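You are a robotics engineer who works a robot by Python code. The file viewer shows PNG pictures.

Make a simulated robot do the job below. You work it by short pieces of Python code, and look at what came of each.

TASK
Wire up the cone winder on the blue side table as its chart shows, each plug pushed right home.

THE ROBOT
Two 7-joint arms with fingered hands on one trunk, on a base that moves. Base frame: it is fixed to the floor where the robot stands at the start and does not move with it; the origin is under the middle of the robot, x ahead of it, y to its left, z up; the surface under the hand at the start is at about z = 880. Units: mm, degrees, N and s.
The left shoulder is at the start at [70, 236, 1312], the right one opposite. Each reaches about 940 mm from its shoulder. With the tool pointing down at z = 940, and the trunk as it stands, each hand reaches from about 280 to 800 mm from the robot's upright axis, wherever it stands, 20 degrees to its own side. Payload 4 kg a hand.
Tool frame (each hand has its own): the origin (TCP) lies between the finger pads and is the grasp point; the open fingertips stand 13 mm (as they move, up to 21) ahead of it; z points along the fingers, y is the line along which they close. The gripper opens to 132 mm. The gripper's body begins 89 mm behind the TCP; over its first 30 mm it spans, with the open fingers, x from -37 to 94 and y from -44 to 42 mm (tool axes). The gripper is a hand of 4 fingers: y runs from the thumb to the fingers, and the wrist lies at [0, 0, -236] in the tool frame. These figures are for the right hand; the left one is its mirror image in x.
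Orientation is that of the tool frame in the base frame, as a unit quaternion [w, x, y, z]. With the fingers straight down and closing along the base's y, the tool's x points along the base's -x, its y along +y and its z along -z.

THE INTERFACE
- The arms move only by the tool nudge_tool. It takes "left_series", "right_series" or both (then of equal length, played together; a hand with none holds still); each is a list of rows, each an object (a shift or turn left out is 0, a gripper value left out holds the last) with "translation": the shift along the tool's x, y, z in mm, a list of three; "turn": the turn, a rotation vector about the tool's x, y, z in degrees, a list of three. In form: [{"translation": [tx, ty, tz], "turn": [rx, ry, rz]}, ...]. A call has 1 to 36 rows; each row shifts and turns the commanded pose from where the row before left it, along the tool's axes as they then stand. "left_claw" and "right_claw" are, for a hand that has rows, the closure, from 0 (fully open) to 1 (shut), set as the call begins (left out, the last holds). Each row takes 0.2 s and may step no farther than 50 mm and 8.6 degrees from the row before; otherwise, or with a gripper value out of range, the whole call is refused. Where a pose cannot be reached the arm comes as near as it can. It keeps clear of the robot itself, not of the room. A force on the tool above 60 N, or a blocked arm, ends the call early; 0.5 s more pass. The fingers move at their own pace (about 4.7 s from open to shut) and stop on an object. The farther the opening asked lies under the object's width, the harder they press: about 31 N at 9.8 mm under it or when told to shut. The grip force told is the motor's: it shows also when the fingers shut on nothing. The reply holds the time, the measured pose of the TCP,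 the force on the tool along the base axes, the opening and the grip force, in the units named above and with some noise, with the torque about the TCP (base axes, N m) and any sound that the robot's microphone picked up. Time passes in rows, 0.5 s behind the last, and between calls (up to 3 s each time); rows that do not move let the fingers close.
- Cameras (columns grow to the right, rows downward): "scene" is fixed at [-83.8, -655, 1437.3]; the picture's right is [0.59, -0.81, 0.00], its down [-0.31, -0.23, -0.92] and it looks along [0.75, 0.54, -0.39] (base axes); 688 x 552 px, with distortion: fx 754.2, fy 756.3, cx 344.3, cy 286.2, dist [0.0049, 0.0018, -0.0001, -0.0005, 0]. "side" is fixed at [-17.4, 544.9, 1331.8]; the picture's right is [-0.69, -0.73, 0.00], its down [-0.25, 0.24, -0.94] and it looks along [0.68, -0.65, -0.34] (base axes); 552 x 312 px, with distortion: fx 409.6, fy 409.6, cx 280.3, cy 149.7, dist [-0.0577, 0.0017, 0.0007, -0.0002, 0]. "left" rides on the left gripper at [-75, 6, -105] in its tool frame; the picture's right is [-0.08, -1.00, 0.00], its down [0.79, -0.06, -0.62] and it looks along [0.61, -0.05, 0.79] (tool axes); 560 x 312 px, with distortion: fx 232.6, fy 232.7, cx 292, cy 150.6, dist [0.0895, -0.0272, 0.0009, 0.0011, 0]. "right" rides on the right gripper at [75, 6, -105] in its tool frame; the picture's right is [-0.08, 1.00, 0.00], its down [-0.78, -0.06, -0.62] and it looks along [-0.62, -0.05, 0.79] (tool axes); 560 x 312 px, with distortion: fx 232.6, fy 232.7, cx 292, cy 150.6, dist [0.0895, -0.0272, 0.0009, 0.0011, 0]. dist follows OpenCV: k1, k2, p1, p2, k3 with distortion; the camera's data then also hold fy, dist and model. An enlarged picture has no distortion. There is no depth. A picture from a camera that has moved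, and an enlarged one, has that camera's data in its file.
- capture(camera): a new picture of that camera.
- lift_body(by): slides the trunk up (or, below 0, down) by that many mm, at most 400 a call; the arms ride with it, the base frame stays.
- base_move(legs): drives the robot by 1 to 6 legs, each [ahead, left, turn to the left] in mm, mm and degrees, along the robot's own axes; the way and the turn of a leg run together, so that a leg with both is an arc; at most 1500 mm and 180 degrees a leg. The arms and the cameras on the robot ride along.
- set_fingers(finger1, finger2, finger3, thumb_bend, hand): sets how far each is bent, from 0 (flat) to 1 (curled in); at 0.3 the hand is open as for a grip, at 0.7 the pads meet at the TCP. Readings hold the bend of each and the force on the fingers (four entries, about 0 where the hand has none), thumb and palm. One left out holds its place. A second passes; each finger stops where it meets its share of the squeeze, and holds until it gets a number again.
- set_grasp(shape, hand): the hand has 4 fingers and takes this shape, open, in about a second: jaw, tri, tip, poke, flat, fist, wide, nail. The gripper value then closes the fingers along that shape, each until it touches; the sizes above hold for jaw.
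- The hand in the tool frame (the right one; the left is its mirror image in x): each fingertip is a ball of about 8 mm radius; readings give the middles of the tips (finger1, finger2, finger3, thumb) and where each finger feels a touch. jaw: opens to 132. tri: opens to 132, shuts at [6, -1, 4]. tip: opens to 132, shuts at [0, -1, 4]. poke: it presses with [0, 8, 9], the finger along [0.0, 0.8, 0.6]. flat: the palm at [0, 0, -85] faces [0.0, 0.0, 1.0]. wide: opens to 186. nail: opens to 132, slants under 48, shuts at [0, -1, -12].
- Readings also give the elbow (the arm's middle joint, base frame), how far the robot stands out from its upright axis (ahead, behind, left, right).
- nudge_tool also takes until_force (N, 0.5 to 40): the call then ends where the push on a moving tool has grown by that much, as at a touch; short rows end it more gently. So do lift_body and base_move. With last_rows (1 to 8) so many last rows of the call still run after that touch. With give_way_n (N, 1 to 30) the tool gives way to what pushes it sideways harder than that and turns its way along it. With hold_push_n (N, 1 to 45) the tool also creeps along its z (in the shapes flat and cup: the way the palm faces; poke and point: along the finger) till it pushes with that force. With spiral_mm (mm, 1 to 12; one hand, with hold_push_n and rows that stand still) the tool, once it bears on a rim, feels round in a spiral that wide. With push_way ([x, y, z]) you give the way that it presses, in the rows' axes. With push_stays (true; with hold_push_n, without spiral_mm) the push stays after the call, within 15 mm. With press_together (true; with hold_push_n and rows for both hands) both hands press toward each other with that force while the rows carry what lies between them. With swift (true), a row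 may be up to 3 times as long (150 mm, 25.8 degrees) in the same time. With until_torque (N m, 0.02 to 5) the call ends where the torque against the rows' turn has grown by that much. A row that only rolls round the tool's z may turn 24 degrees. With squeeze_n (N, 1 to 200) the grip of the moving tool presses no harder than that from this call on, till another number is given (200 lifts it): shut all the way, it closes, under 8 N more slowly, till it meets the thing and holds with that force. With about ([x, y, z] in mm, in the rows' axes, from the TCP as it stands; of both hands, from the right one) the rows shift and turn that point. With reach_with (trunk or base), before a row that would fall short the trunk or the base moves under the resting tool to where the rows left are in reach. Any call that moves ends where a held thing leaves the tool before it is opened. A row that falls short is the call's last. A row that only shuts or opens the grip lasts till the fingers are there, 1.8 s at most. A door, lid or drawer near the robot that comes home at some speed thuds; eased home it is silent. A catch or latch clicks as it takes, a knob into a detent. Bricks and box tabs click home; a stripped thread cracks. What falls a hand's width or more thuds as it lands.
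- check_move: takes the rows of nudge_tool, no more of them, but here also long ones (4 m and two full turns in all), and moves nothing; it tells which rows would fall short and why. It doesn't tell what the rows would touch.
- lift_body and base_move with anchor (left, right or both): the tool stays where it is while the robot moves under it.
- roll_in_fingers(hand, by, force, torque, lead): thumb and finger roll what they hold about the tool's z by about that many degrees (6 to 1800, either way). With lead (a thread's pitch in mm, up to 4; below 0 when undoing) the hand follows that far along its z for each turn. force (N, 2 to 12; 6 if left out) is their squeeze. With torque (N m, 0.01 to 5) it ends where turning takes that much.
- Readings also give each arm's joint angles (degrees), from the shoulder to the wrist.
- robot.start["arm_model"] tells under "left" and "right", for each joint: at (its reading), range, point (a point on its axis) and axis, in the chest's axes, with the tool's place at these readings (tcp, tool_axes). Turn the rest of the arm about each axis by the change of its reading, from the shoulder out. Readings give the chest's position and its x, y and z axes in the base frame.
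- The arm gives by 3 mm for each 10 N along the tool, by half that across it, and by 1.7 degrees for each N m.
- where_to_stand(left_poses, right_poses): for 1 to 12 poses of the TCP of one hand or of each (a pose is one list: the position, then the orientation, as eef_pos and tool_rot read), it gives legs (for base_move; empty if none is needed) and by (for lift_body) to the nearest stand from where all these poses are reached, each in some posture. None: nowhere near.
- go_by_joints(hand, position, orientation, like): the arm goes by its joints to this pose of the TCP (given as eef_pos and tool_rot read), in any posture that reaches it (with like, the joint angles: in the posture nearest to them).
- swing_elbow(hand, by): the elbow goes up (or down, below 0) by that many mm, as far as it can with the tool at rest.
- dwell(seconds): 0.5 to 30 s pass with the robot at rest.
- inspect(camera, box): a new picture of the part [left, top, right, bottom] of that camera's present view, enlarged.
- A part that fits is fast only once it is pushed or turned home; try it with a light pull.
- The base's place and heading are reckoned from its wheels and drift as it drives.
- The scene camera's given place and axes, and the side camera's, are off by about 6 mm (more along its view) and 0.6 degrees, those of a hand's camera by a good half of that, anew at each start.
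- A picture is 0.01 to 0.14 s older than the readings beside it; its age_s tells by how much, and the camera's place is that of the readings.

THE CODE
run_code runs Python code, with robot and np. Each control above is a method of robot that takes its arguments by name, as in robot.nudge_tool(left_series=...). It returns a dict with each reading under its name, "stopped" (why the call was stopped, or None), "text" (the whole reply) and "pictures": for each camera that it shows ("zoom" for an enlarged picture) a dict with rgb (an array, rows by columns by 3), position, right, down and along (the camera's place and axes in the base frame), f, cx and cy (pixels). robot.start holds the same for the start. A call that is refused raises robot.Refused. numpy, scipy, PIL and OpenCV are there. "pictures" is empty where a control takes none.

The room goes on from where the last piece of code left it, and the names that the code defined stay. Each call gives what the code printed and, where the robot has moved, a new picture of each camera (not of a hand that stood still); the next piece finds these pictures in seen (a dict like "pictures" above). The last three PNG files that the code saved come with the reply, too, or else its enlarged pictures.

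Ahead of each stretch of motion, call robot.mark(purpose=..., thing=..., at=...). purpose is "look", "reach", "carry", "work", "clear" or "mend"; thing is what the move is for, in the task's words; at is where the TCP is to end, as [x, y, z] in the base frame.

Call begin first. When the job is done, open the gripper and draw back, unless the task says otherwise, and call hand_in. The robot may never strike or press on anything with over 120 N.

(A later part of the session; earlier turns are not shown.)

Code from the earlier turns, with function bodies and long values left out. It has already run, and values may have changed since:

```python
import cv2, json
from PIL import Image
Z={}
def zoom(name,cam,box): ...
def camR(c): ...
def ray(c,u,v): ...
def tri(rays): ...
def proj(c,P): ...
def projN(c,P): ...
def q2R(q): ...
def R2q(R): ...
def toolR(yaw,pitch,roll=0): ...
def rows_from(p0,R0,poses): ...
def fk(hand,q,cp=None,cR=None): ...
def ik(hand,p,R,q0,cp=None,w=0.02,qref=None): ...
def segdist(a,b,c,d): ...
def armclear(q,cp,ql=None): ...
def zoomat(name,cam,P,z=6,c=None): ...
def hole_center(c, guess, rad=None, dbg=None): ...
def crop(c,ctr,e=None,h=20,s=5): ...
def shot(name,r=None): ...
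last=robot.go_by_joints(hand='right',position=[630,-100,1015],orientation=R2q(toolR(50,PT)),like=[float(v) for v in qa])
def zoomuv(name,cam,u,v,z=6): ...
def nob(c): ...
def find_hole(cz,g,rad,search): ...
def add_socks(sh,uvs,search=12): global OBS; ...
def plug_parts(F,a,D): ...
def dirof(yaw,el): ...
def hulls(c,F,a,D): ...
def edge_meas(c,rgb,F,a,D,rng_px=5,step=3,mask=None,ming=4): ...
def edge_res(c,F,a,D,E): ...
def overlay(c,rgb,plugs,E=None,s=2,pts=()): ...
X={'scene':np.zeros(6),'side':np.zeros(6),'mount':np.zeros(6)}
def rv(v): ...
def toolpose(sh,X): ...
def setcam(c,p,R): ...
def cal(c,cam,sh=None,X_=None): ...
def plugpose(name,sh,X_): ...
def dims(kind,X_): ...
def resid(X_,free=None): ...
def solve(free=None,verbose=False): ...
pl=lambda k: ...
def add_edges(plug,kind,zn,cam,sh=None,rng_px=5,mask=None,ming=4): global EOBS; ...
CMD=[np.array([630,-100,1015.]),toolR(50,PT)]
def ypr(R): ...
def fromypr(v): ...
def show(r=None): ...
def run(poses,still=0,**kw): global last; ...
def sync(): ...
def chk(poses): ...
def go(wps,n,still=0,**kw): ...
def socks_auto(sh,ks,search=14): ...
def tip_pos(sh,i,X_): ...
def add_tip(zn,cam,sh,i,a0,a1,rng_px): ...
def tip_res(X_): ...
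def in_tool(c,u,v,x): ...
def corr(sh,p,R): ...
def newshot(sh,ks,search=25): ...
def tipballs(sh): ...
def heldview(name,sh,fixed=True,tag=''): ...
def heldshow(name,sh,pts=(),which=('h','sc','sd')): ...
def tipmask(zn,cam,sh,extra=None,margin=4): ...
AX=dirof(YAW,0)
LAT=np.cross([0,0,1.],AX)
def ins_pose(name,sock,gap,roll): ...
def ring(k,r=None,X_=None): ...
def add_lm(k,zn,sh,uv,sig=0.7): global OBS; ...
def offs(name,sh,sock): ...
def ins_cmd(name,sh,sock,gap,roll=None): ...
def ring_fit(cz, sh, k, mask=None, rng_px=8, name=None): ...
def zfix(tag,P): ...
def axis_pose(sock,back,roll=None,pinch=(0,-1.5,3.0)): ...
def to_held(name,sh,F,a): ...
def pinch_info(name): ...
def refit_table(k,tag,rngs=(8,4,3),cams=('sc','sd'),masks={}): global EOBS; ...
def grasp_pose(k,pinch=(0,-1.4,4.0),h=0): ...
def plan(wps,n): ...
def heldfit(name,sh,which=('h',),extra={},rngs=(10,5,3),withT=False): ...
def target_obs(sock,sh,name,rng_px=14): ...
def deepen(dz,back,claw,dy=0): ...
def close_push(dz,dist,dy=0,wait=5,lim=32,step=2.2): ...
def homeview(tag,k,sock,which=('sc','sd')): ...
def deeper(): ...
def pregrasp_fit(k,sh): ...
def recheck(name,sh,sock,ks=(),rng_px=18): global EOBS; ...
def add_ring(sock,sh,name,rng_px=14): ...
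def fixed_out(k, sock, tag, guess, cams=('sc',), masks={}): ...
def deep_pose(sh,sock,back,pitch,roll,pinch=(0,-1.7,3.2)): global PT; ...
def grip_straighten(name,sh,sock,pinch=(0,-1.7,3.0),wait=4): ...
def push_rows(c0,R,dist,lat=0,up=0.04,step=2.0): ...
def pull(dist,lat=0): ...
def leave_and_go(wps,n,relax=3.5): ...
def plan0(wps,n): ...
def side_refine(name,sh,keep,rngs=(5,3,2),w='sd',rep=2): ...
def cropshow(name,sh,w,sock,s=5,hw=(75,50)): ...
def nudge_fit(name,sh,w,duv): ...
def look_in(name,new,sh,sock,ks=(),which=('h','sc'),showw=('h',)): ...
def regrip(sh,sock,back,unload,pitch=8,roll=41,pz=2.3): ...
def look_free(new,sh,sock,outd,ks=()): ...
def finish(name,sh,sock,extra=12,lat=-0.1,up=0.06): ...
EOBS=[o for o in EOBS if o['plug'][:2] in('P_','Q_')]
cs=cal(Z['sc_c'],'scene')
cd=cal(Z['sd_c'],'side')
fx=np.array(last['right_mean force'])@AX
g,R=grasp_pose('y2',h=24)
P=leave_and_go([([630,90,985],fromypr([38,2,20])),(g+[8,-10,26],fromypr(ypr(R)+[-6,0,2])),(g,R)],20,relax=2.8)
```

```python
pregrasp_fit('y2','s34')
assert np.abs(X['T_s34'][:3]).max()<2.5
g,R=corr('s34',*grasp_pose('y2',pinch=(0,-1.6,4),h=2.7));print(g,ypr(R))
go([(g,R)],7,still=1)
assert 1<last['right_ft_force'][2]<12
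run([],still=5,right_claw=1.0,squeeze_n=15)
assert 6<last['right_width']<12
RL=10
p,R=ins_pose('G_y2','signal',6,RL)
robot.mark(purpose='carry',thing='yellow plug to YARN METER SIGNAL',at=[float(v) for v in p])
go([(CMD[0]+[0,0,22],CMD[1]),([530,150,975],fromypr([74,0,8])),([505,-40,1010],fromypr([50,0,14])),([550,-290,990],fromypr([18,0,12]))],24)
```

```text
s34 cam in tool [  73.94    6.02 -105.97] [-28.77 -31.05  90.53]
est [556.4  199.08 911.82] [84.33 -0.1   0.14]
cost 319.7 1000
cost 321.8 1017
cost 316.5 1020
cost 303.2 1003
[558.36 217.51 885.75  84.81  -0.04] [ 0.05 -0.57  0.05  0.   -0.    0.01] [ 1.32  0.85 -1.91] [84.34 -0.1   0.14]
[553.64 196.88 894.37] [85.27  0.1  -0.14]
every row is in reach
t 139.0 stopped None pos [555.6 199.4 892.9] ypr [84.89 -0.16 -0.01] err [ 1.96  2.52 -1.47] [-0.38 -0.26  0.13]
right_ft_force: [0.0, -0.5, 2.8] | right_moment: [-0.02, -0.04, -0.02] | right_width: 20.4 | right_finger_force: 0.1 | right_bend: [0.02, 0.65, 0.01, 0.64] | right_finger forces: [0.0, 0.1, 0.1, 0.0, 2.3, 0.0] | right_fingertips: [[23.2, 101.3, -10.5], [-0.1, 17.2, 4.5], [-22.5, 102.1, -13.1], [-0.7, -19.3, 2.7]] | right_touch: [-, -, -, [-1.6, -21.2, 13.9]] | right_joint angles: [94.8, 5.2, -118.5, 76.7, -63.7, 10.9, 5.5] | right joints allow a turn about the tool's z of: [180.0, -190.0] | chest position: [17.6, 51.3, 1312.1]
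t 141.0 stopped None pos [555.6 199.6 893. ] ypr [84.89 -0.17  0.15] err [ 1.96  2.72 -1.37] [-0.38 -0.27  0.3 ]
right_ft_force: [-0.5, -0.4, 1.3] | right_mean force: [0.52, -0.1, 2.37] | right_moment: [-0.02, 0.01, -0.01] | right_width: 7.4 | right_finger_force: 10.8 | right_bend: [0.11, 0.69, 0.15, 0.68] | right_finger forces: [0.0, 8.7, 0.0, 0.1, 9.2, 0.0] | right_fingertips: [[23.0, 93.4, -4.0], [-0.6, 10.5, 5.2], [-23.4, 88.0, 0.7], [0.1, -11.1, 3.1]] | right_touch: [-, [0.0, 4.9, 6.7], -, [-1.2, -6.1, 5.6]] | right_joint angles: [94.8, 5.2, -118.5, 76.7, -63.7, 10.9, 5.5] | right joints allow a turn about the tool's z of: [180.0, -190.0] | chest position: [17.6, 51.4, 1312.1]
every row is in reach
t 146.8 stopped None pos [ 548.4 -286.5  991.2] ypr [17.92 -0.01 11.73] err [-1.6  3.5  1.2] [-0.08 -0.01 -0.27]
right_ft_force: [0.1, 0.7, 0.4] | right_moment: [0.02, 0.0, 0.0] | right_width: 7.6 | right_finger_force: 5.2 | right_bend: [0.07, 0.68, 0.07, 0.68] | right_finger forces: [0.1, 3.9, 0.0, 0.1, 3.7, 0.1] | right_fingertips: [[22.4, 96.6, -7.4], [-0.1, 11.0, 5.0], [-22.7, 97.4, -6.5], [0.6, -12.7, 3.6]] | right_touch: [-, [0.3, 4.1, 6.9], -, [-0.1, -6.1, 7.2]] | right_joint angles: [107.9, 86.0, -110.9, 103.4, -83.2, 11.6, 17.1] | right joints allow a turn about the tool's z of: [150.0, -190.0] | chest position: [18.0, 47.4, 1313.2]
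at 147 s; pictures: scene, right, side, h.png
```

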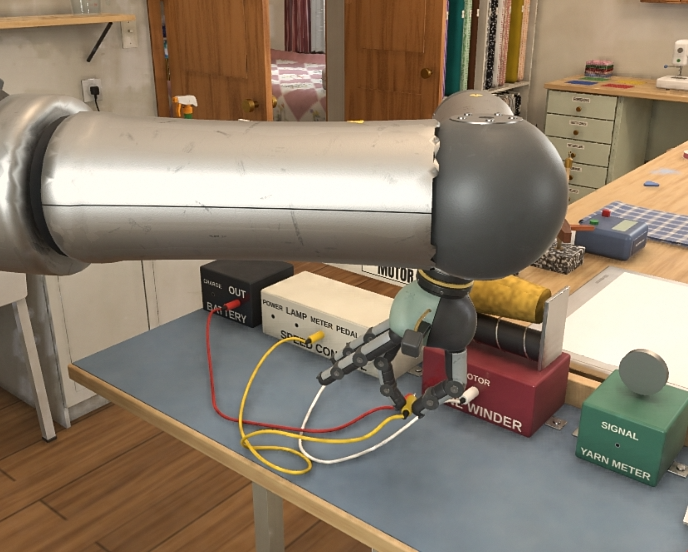

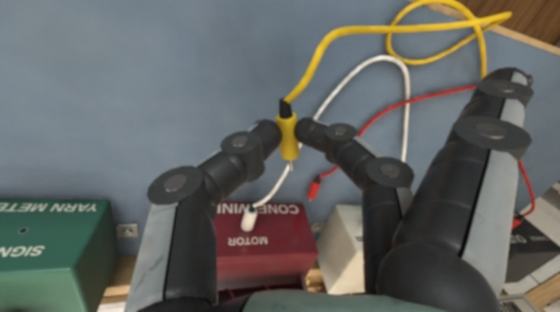

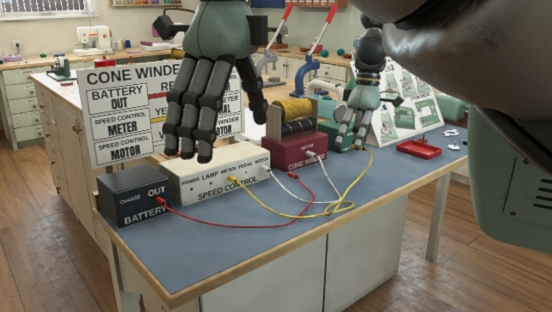

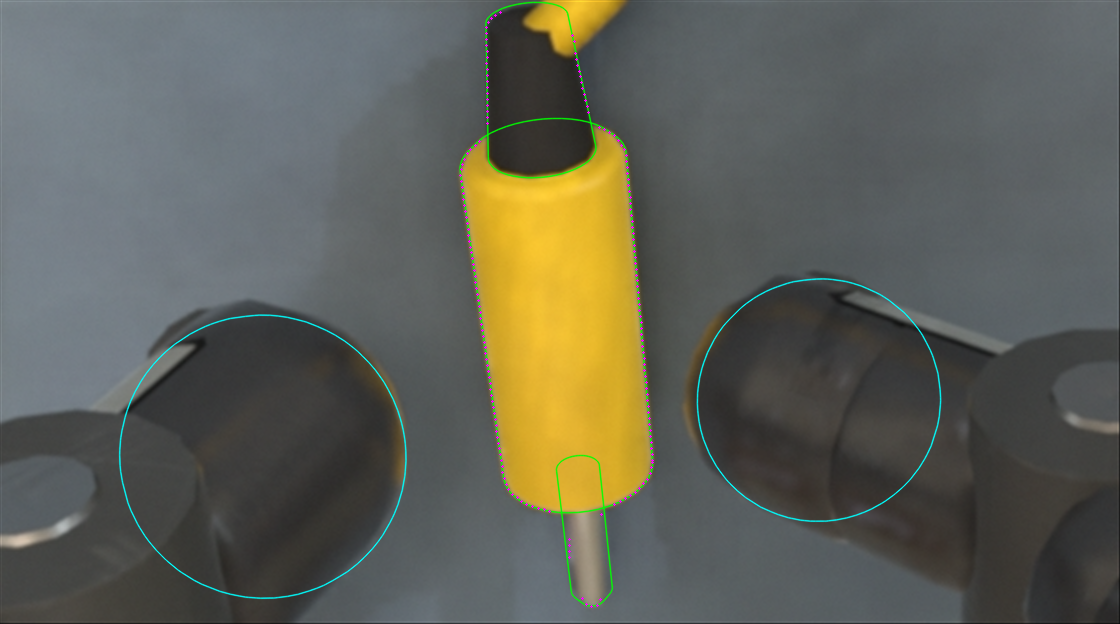

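```python
newshot('s35',['signal'],30);heldview('G_y2','s35');heldfit('G_y2','s35',('h',),rngs=(20,12,5,3));pinch_info('G_y2')
heldshow('G_y2','s35',[],('h',))
zoom('m_sc','scene',[215,400,335,490]);Image.fromarray(Z['m_sc']['rgb']).save('a.png')
zoom('m_h','right',[360,0,530,95]);Image.fromarray(cv2.resize(Z['m_h']['rgb'],None,fx=1.6,fy=1.6)).save('b.png')
```

```text
s35 cam in tool [  75.25    7.24 -106.44] [-29.03 -31.29  90.54]
signal [159.03 149.2 ] [3.19 6.83] [ 481.3 -323.5 1096.9]
T_s35 [ 0.2   0.24  0.04  0.01 -0.01  0.05] +- [0.42 0.37 0.39 0.09 0.09 0.08]
cost 288.0 605
est [ 548.3  -286.05  991.8 ] [17.94  0.06 11.73]
cost 319.1 717
cost 305.7 722
cost 294.4 729
cost 294.0 736
G_y2 [19.94 -1.13 -9.94  0.02  1.58] +- [0.45 0.05 0.51 0.14 0.96] tip [33.38 -1.13 -9.57]
axis crosses the finger plane at tool [ 0.   -1.14 10.49] behind the shoulder by 19.9
at 147 s; pictures: h.png, a.png, b.png
```

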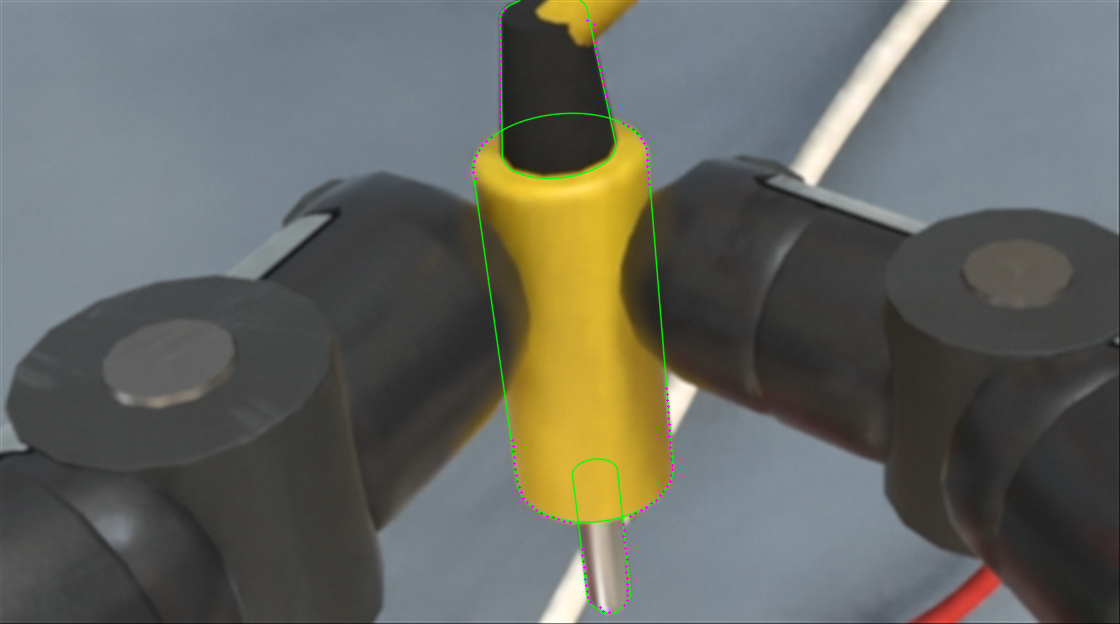

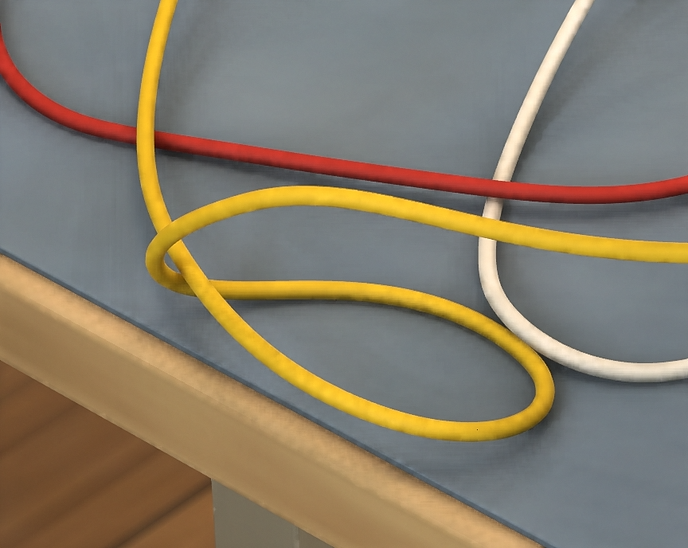

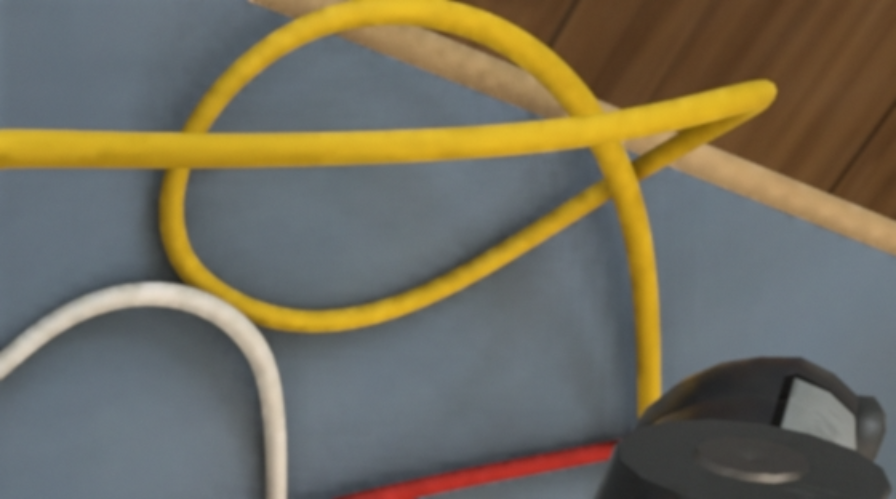

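```python
X['G_y2']=np.array([19.4,-1.13,-9.3,0,1.0]);EOBS=[o for o in EOBS if o['plug'][:2] in('P_','Q_')]
p,R=ins_pose('G_y2','signal',6,RL);print(p,ypr(R))
go([([625,-440,950],fromypr([3,0,10])),(p-AX*14+[0,3,4],fromypr(ypr(R)+[1,0,0])),(p,R)],18)
newshot('s36',['signal'],30);heldview('G_y2','s36');heldfit('G_y2','s36',('h',),rngs=(20,12,5,3));pinch_info('G_y2');offs('G_y2','s36','signal')
heldshow('G_y2','s36',[ring('signal')],('h',));cropshow('G_y2','s36','sd','signal');cropshow('G_y2','s36','sc','signal',s=3,hw=(125,100))
```

```text
[ 672.45 -477.56  928.99] [-3.26 -0.98 10.  ]
every row is in reach
t 151.5 stopped None pos [ 671.2 -476.6  929. ] ypr [-3.71 -1.01  9.84] err [-1.25  0.96  0.01] [-0.45 -0.02 -0.16]
right_ft_force: [-0.9, -0.6, -0.4] | right_moment: [0.02, -0.01, 0.02] | right_width: 7.6 | right_finger_force: 5.2 | right_bend: [0.07, 0.68, 0.07, 0.68] | right_finger forces: [0.0, 3.9, 0.1, 0.0, 3.7, 0.0] | right_fingertips: [[22.4, 96.6, -7.4], [-0.1, 11.0, 5.0], [-22.7, 97.4, -6.5], [0.6, -12.7, 3.6]] | right_touch: [-, [0.0, 5.8, 6.8], -, [0.7, -6.1, 6.4]] | right_joint angles: [93.2, 61.5, -128.6, 33.8, -70.8, 39.8, -2.2] | right joints allow a turn about the tool's z of: [180.0, -180.0] | chest position: [18.8, 48.2, 1311.2]
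s36 cam in tool [  74.4     5.58 -106.01] [-28.79 -31.23  90.56]
signal [262.07 151.9 ] [2.99 4.58] [ 598.  -484.5 1035.7]
T_s36 [ 0.75  1.64  0.75  0.01 -0.03  0.05] +- [0.35 0.09 0.37 0.1  0.1  0.1 ]
cost 303.7 613
est [ 671.98 -475.32  929.96] [-3.69 -1.02  9.79]
cost 342.7 725
cost 333.6 733
cost 322.1 740
cost 311.0 732
G_y2 [19.22 -1.06 -9.39 -0.05 -0.17] +- [0.48 0.06 0.56 0.12 0.87] tip [32.67 -1.08 -9.43]
axis crosses the finger plane at tool [ 0.   -1.05  9.33] behind the shoulder by 19.2
tip (along,left,up) [-6.79  2.04  0.6 ] shoulder [-20.23   2.11   0.88] ang [-0.28 -1.2 ]
at 151 s; pictures: scene, right, side, h.png, sd_crop.png, sc_crop.png
```

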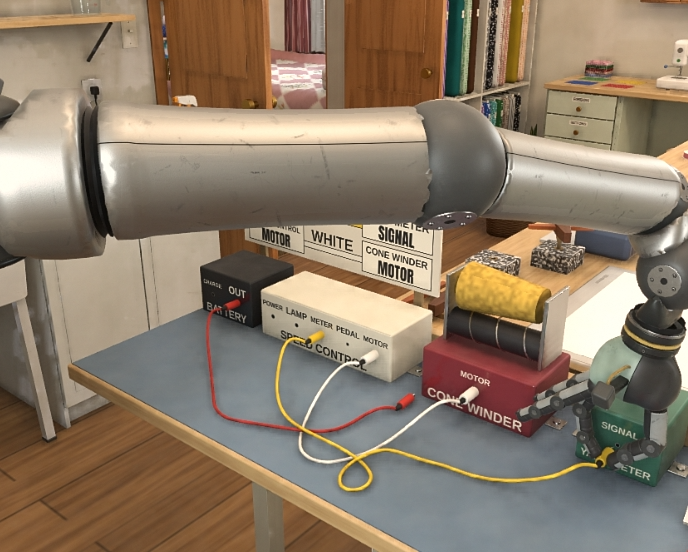

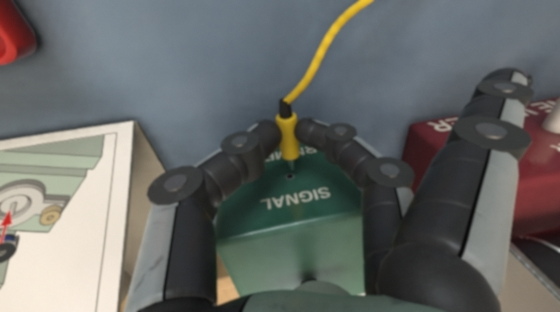

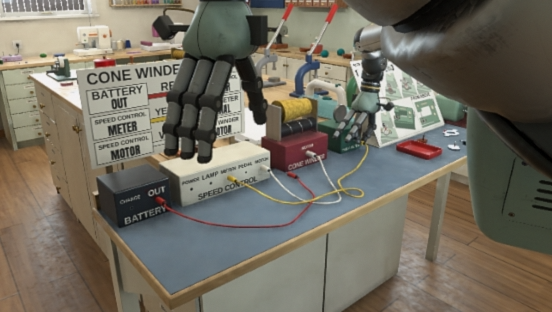

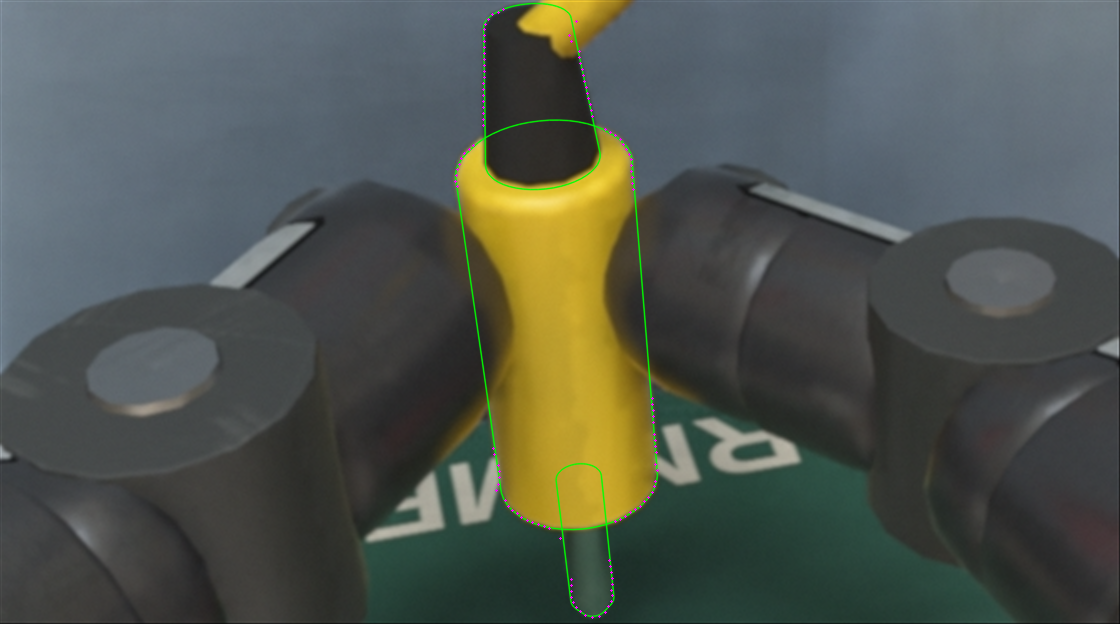

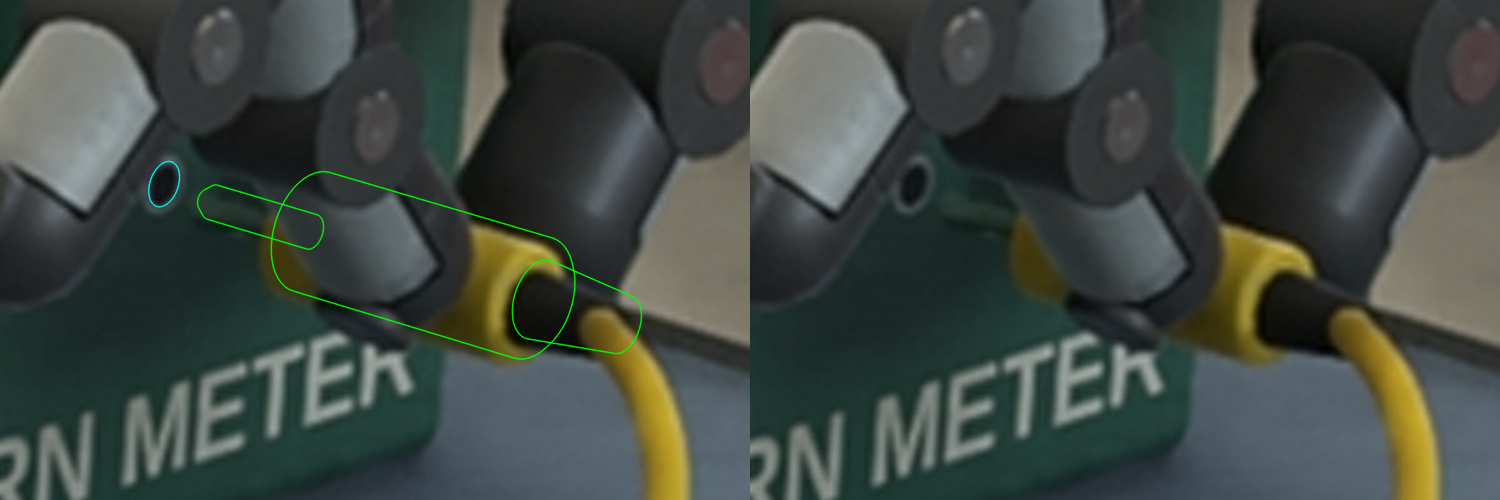

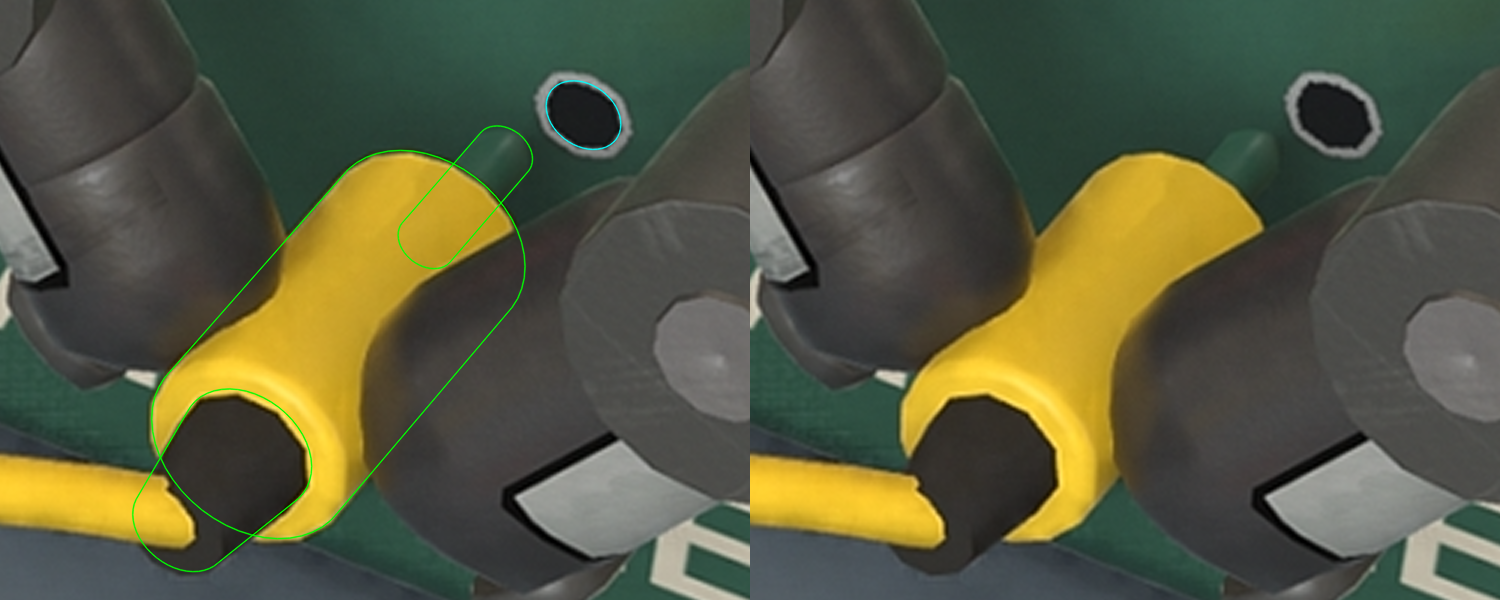

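```python
nudge_fit('G_y2','s36','sd',np.array([-1.9,1.7]))
side_refine('G_y2','s36',lambda q,j:(j==1),rngs=(2,2),rep=3)
heldfit('G_y2','s36',('h','sc'),{},rngs=(8,4),withT=True)
offs('G_y2','s36','signal');print(X['T_s36'],toolpose('s36',X)[0]-CMD[0]);cropshow('G_y2','s36','sd','signal');cropshow('G_y2','s36','sc','signal',s=3,hw=(125,100))
chk([ins_cmd('G_y2','s36','signal',g) for g in [2,-10.5]])
```

```text
cost 314.1 734
cost 315.9 810
cost 315.5 810
[19.63 -1.09 -9.84  0.01  0.48] [ 0.94  1.65  0.57  0.01 -0.02  0.04] 26
cost 340.3 884
cost 323.5 872
G_y2 [19.51 -1.04 -9.74  0.04  0.08] +- [0.2  0.05 0.25 0.11 0.26] tip [32.96 -1.03 -9.72]
tip (along,left,up) [-6.26  2.21  0.09] shoulder [-19.7    2.29   0.31] ang [-0.33 -0.96]
[ 1.    1.75  0.53  0.01 -0.   -0.05] [-0.21  2.35  0.75]
every row is in reach
at 151 s; pictures: scene, side, sd_crop.png, sc_crop.png
```

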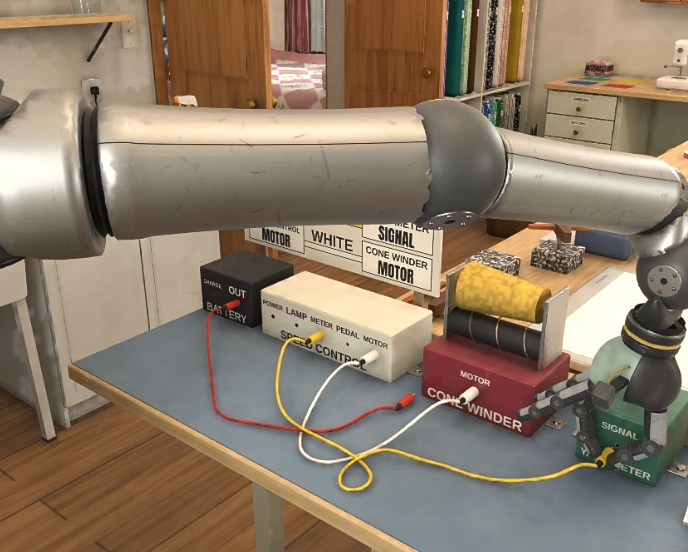

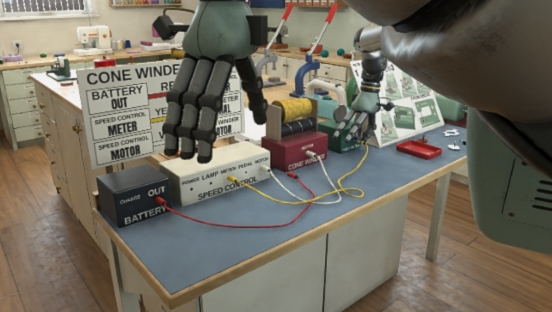

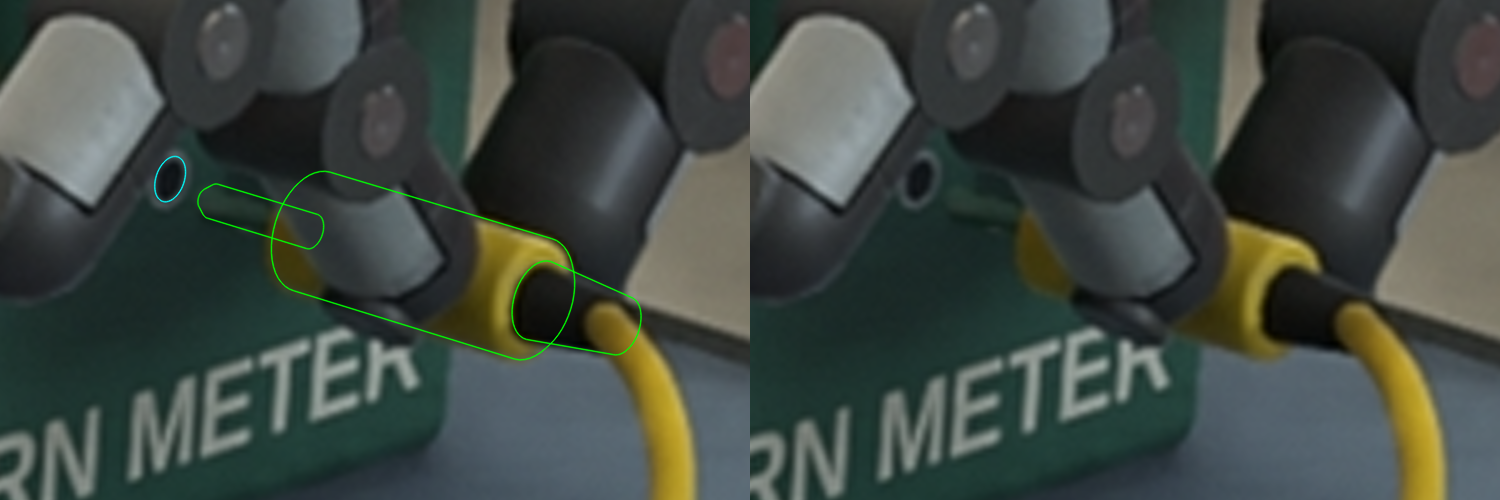

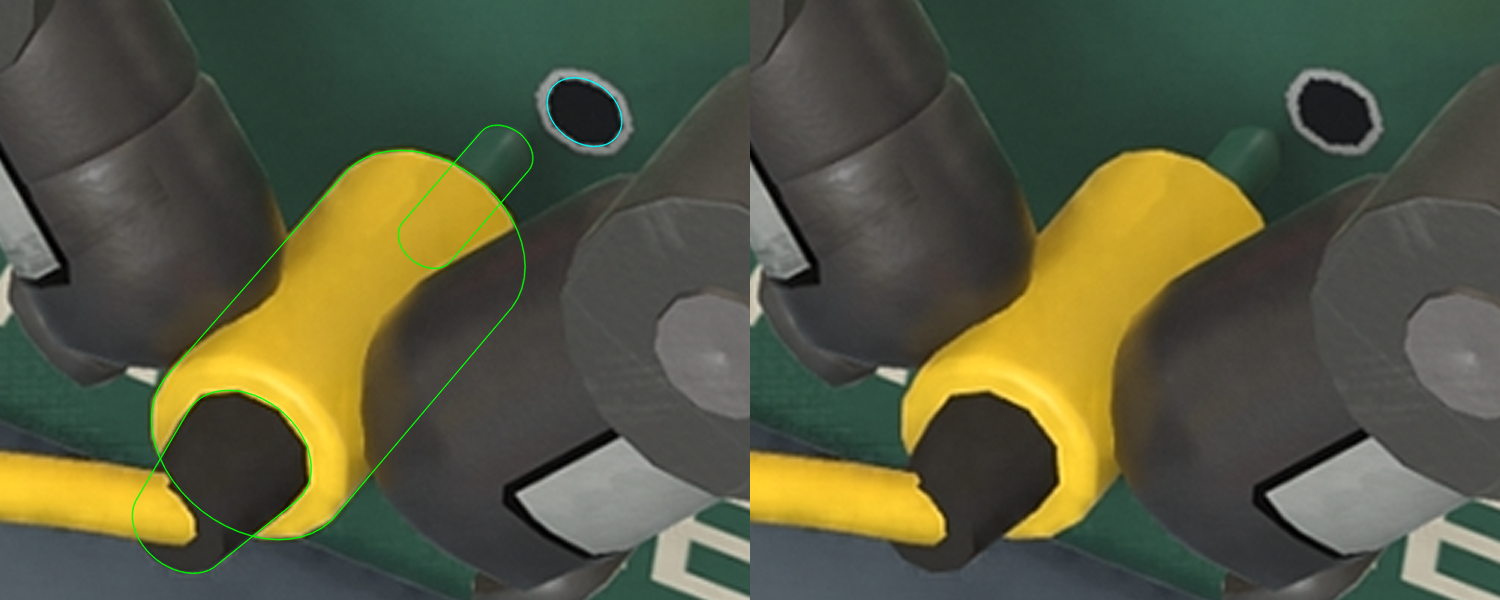

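```python
robot.mark(purpose='work',thing='yellow plug into YARN METER SIGNAL',at=[float(v) for v in axis_pose('signal',20)[0]])
run(plan([ins_cmd('G_y2','s36','signal',2.2)],3))
recheck('G_y2','s37','signal',rng_px=22);heldview('G_y2','s37')
heldfit('G_y2','s37',('h','sc'),{},rngs=(16,8,4),withT=True)
offs('G_y2','s37','signal');print(X['T_s37'],toolpose('s37',X)[0]-CMD[0]);heldshow('G_y2','s37',[ring('signal')],('k',));cropshow('G_y2','s37','sd','signal');cropshow('G_y2','s37','sc','signal',s=3,hw=(125,100))
```

```text
t 152.3 stopped None pos [ 675.9 -479.1  929.7] ypr [-3.21 -0.16  9.98] err [-0.29  1.12  1.35] [-0.28 -0.14 -0.23]
right_ft_force: [-0.4, 0.3, 0.3] | right_moment: [-0.01, -0.01, 0.0] | right_width: 7.6 | right_finger_force: 5.2 | right_bend: [0.07, 0.68, 0.07, 0.68] | right_finger forces: [0.0, 4.0, 0.0, 0.0, 3.8, 0.0] | right_fingertips: [[22.4, 96.6, -7.4], [-0.1, 11.0, 5.0], [-22.7, 97.4, -6.5], [0.6, -12.7, 3.6]] | right_touch: [-, [0.5, 5.0, 6.8], -, [0.4, -6.6, 7.9]] | right_joint angles: [92.8, 61.3, -128.6, 33.1, -70.0, 40.4, -2.7] | right joints allow a turn about the tool's z of: [180.0, -180.0] | chest position: [18.5, 48.0, 1311.2]
s37 cam in tool [  76.2     5.27 -103.64] [-28.86 -31.24  90.61]
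est [ 675.23 -479.36  928.97] [-3.26 -0.19  9.95]
ring shift [-18.61   4.97] dr -0.7542039523298931 n 43
T_s37 [-0.09  1.96  0.    0.01  0.    0.05] +- [0.35 0.1  0.37 0.1  0.1  0.1 ]
cost 321.8 621
tip (along,left,up) [-3.08  0.55 -0.19] shoulder [-16.53   0.49  -0.16] ang [ 0.24 -0.1 ]
cost 383.0 1063
cost 360.4 1067
cost 353.5 1070
G_y2 [19.47 -1.07 -9.71 -0.03  0.06] +- [0.09 0.03 0.09 0.08 0.18] tip [32.91 -1.07 -9.7 ]
tip (along,left,up) [-3.26  0.53 -0.05] shoulder [-16.71   0.5   -0.02] ang [ 0.12 -0.13]
[-0.22  2.03  0.13  0.01  0.   -0.01] [-1.18  2.89  0.75]
at 152 s; pictures: scene, side, k.png, sd_crop.png, sc_crop.png
```

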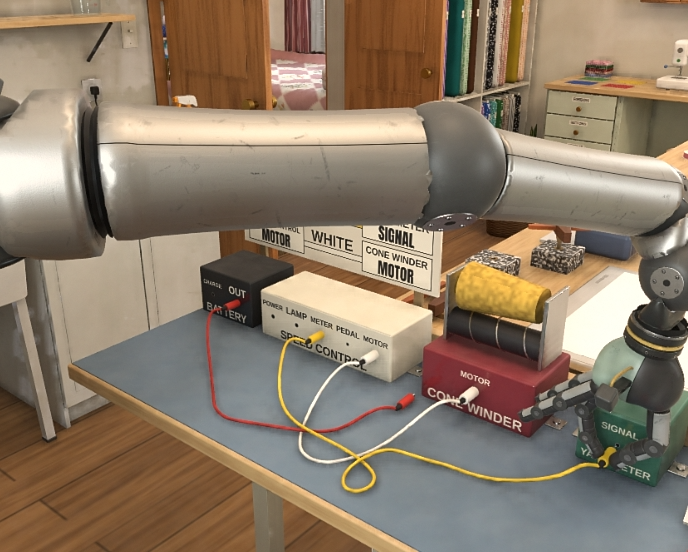

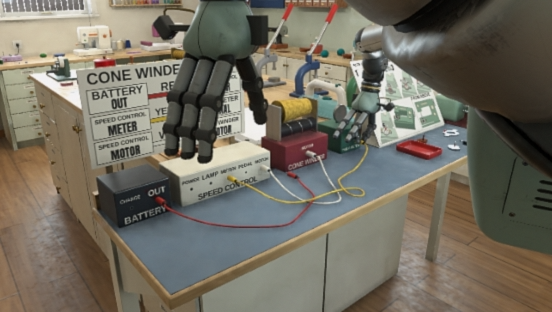

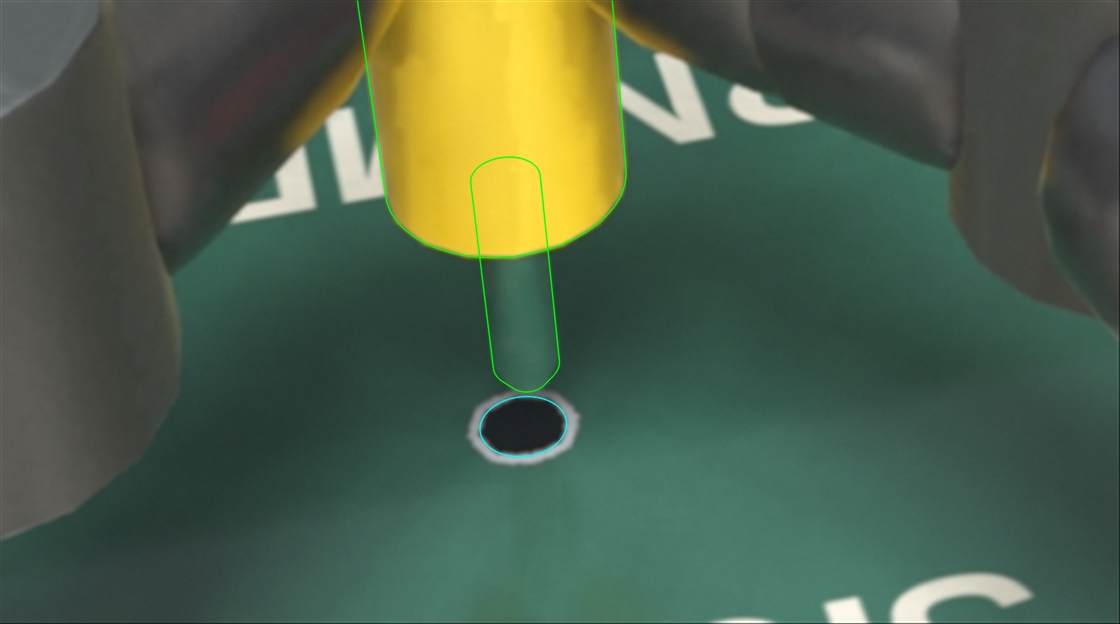

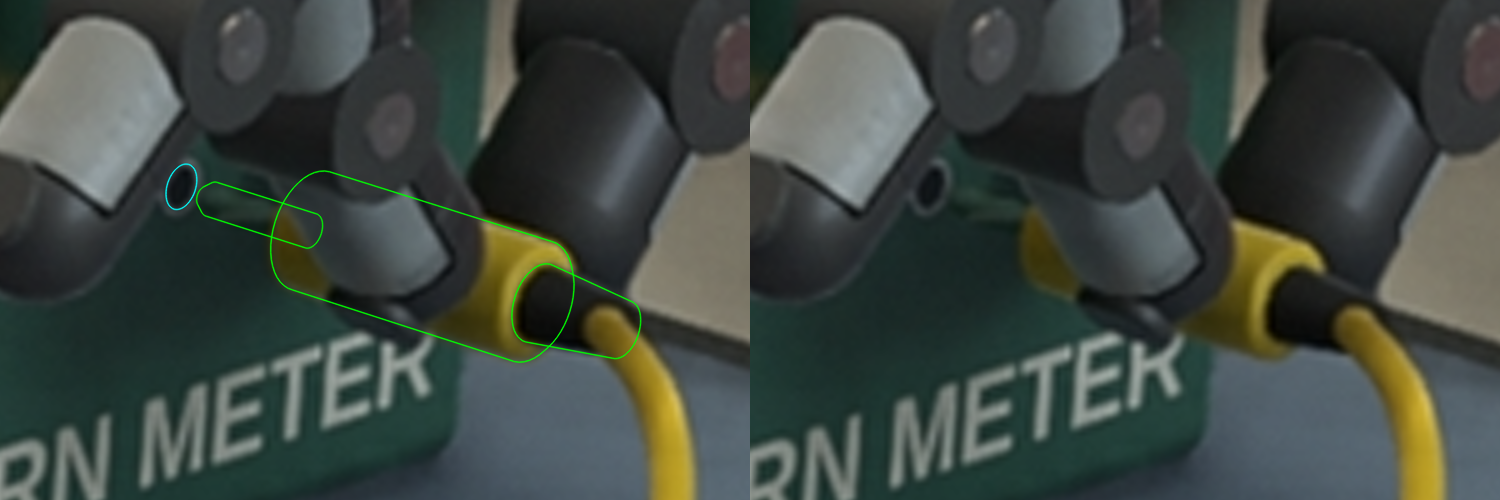

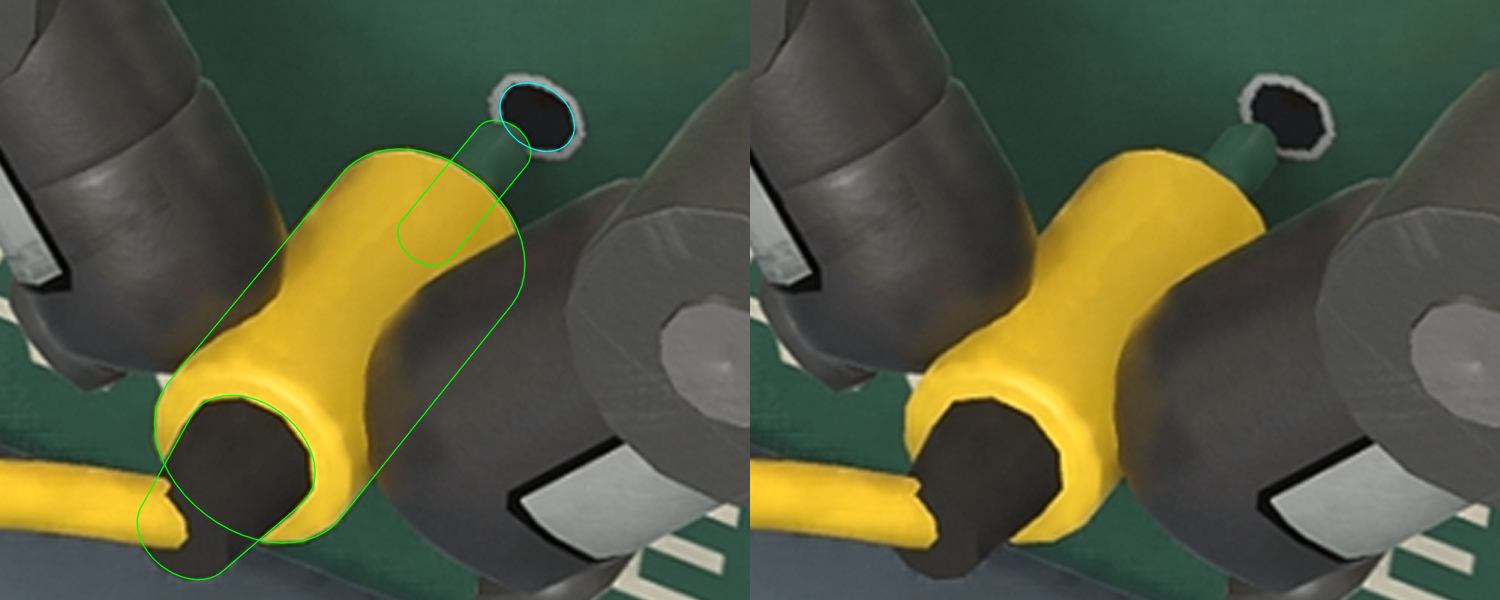

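```python
P=[ins_cmd('G_y2','s37','signal',g) for g in [2.3,1,-0.4,-2,-3.8,-5.6,-7.2,-8.4,-9]]
run(P,still=2,until_force=5)
look_in('G_y2','G_y2b','s38','signal')
```

```text
t 155.0 stopped None pos [ 686.  -479.   931.2] ypr [-3.2  -0.28  9.98] err [-2.38  2.42  2.88] [-0.15 -0.39 -0.27]
right_ft_force: [0.4, 0.5, 1.0] | right_mean force: [-0.48, 0.6, 0.76] | right_moment: [-0.03, 0.0, 0.01] | right_width: 5.6 | right_finger_force: 5.5 | right_bend: [0.11, 0.71, 0.14, 0.68] | right_finger forces: [0.1, 0.1, 0.1, 0.0, 1.6, 0.0] | right_fingertips: [[23.1, 90.7, -2.7], [0.4, 6.0, 3.4], [-22.3, 90.4, -2.7], [0.4, -9.3, 2.6]] | right_touch: [-, -, -, [-1.4, -3.7, 6.2]] | right_joint angles: [90.3, 56.1, -135.6, 25.4, -67.2, 50.0, -1.8] | right joints allow a turn about the tool's z of: [180.0, -180.0] | chest position: [18.6, 48.5, 1311.2]
s38 cam in tool [  74.93    5.97 -105.9 ] [-29.06 -31.25  90.56]
est [ 685.9  -479.14  931.45] [-3.23 -0.22  9.99]
cost 361.7 694
cost 337.1 681
cost 332.8 677
cost 327.8 673
G_y2b [ 21.11   0.43 -11.75   1.24  -2.82] +- [0.53 0.47 0.69 0.9  1.01] tip [ 34.54   0.72 -12.41]
tip (along,left,up) [ 9.3   1.81 -0.06] shoulder [-4.13  1.36  0.59] ang [ 1.91 -2.78]
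axis crosses the finger plane at tool [ 0.   -0.03 10.71] behind the shoulder by 21.1
est-cmd [-2.5   2.44  3.15]
at 155 s; pictures: scene, right, side, h.png, sd_crop.png, sc_crop.png
```

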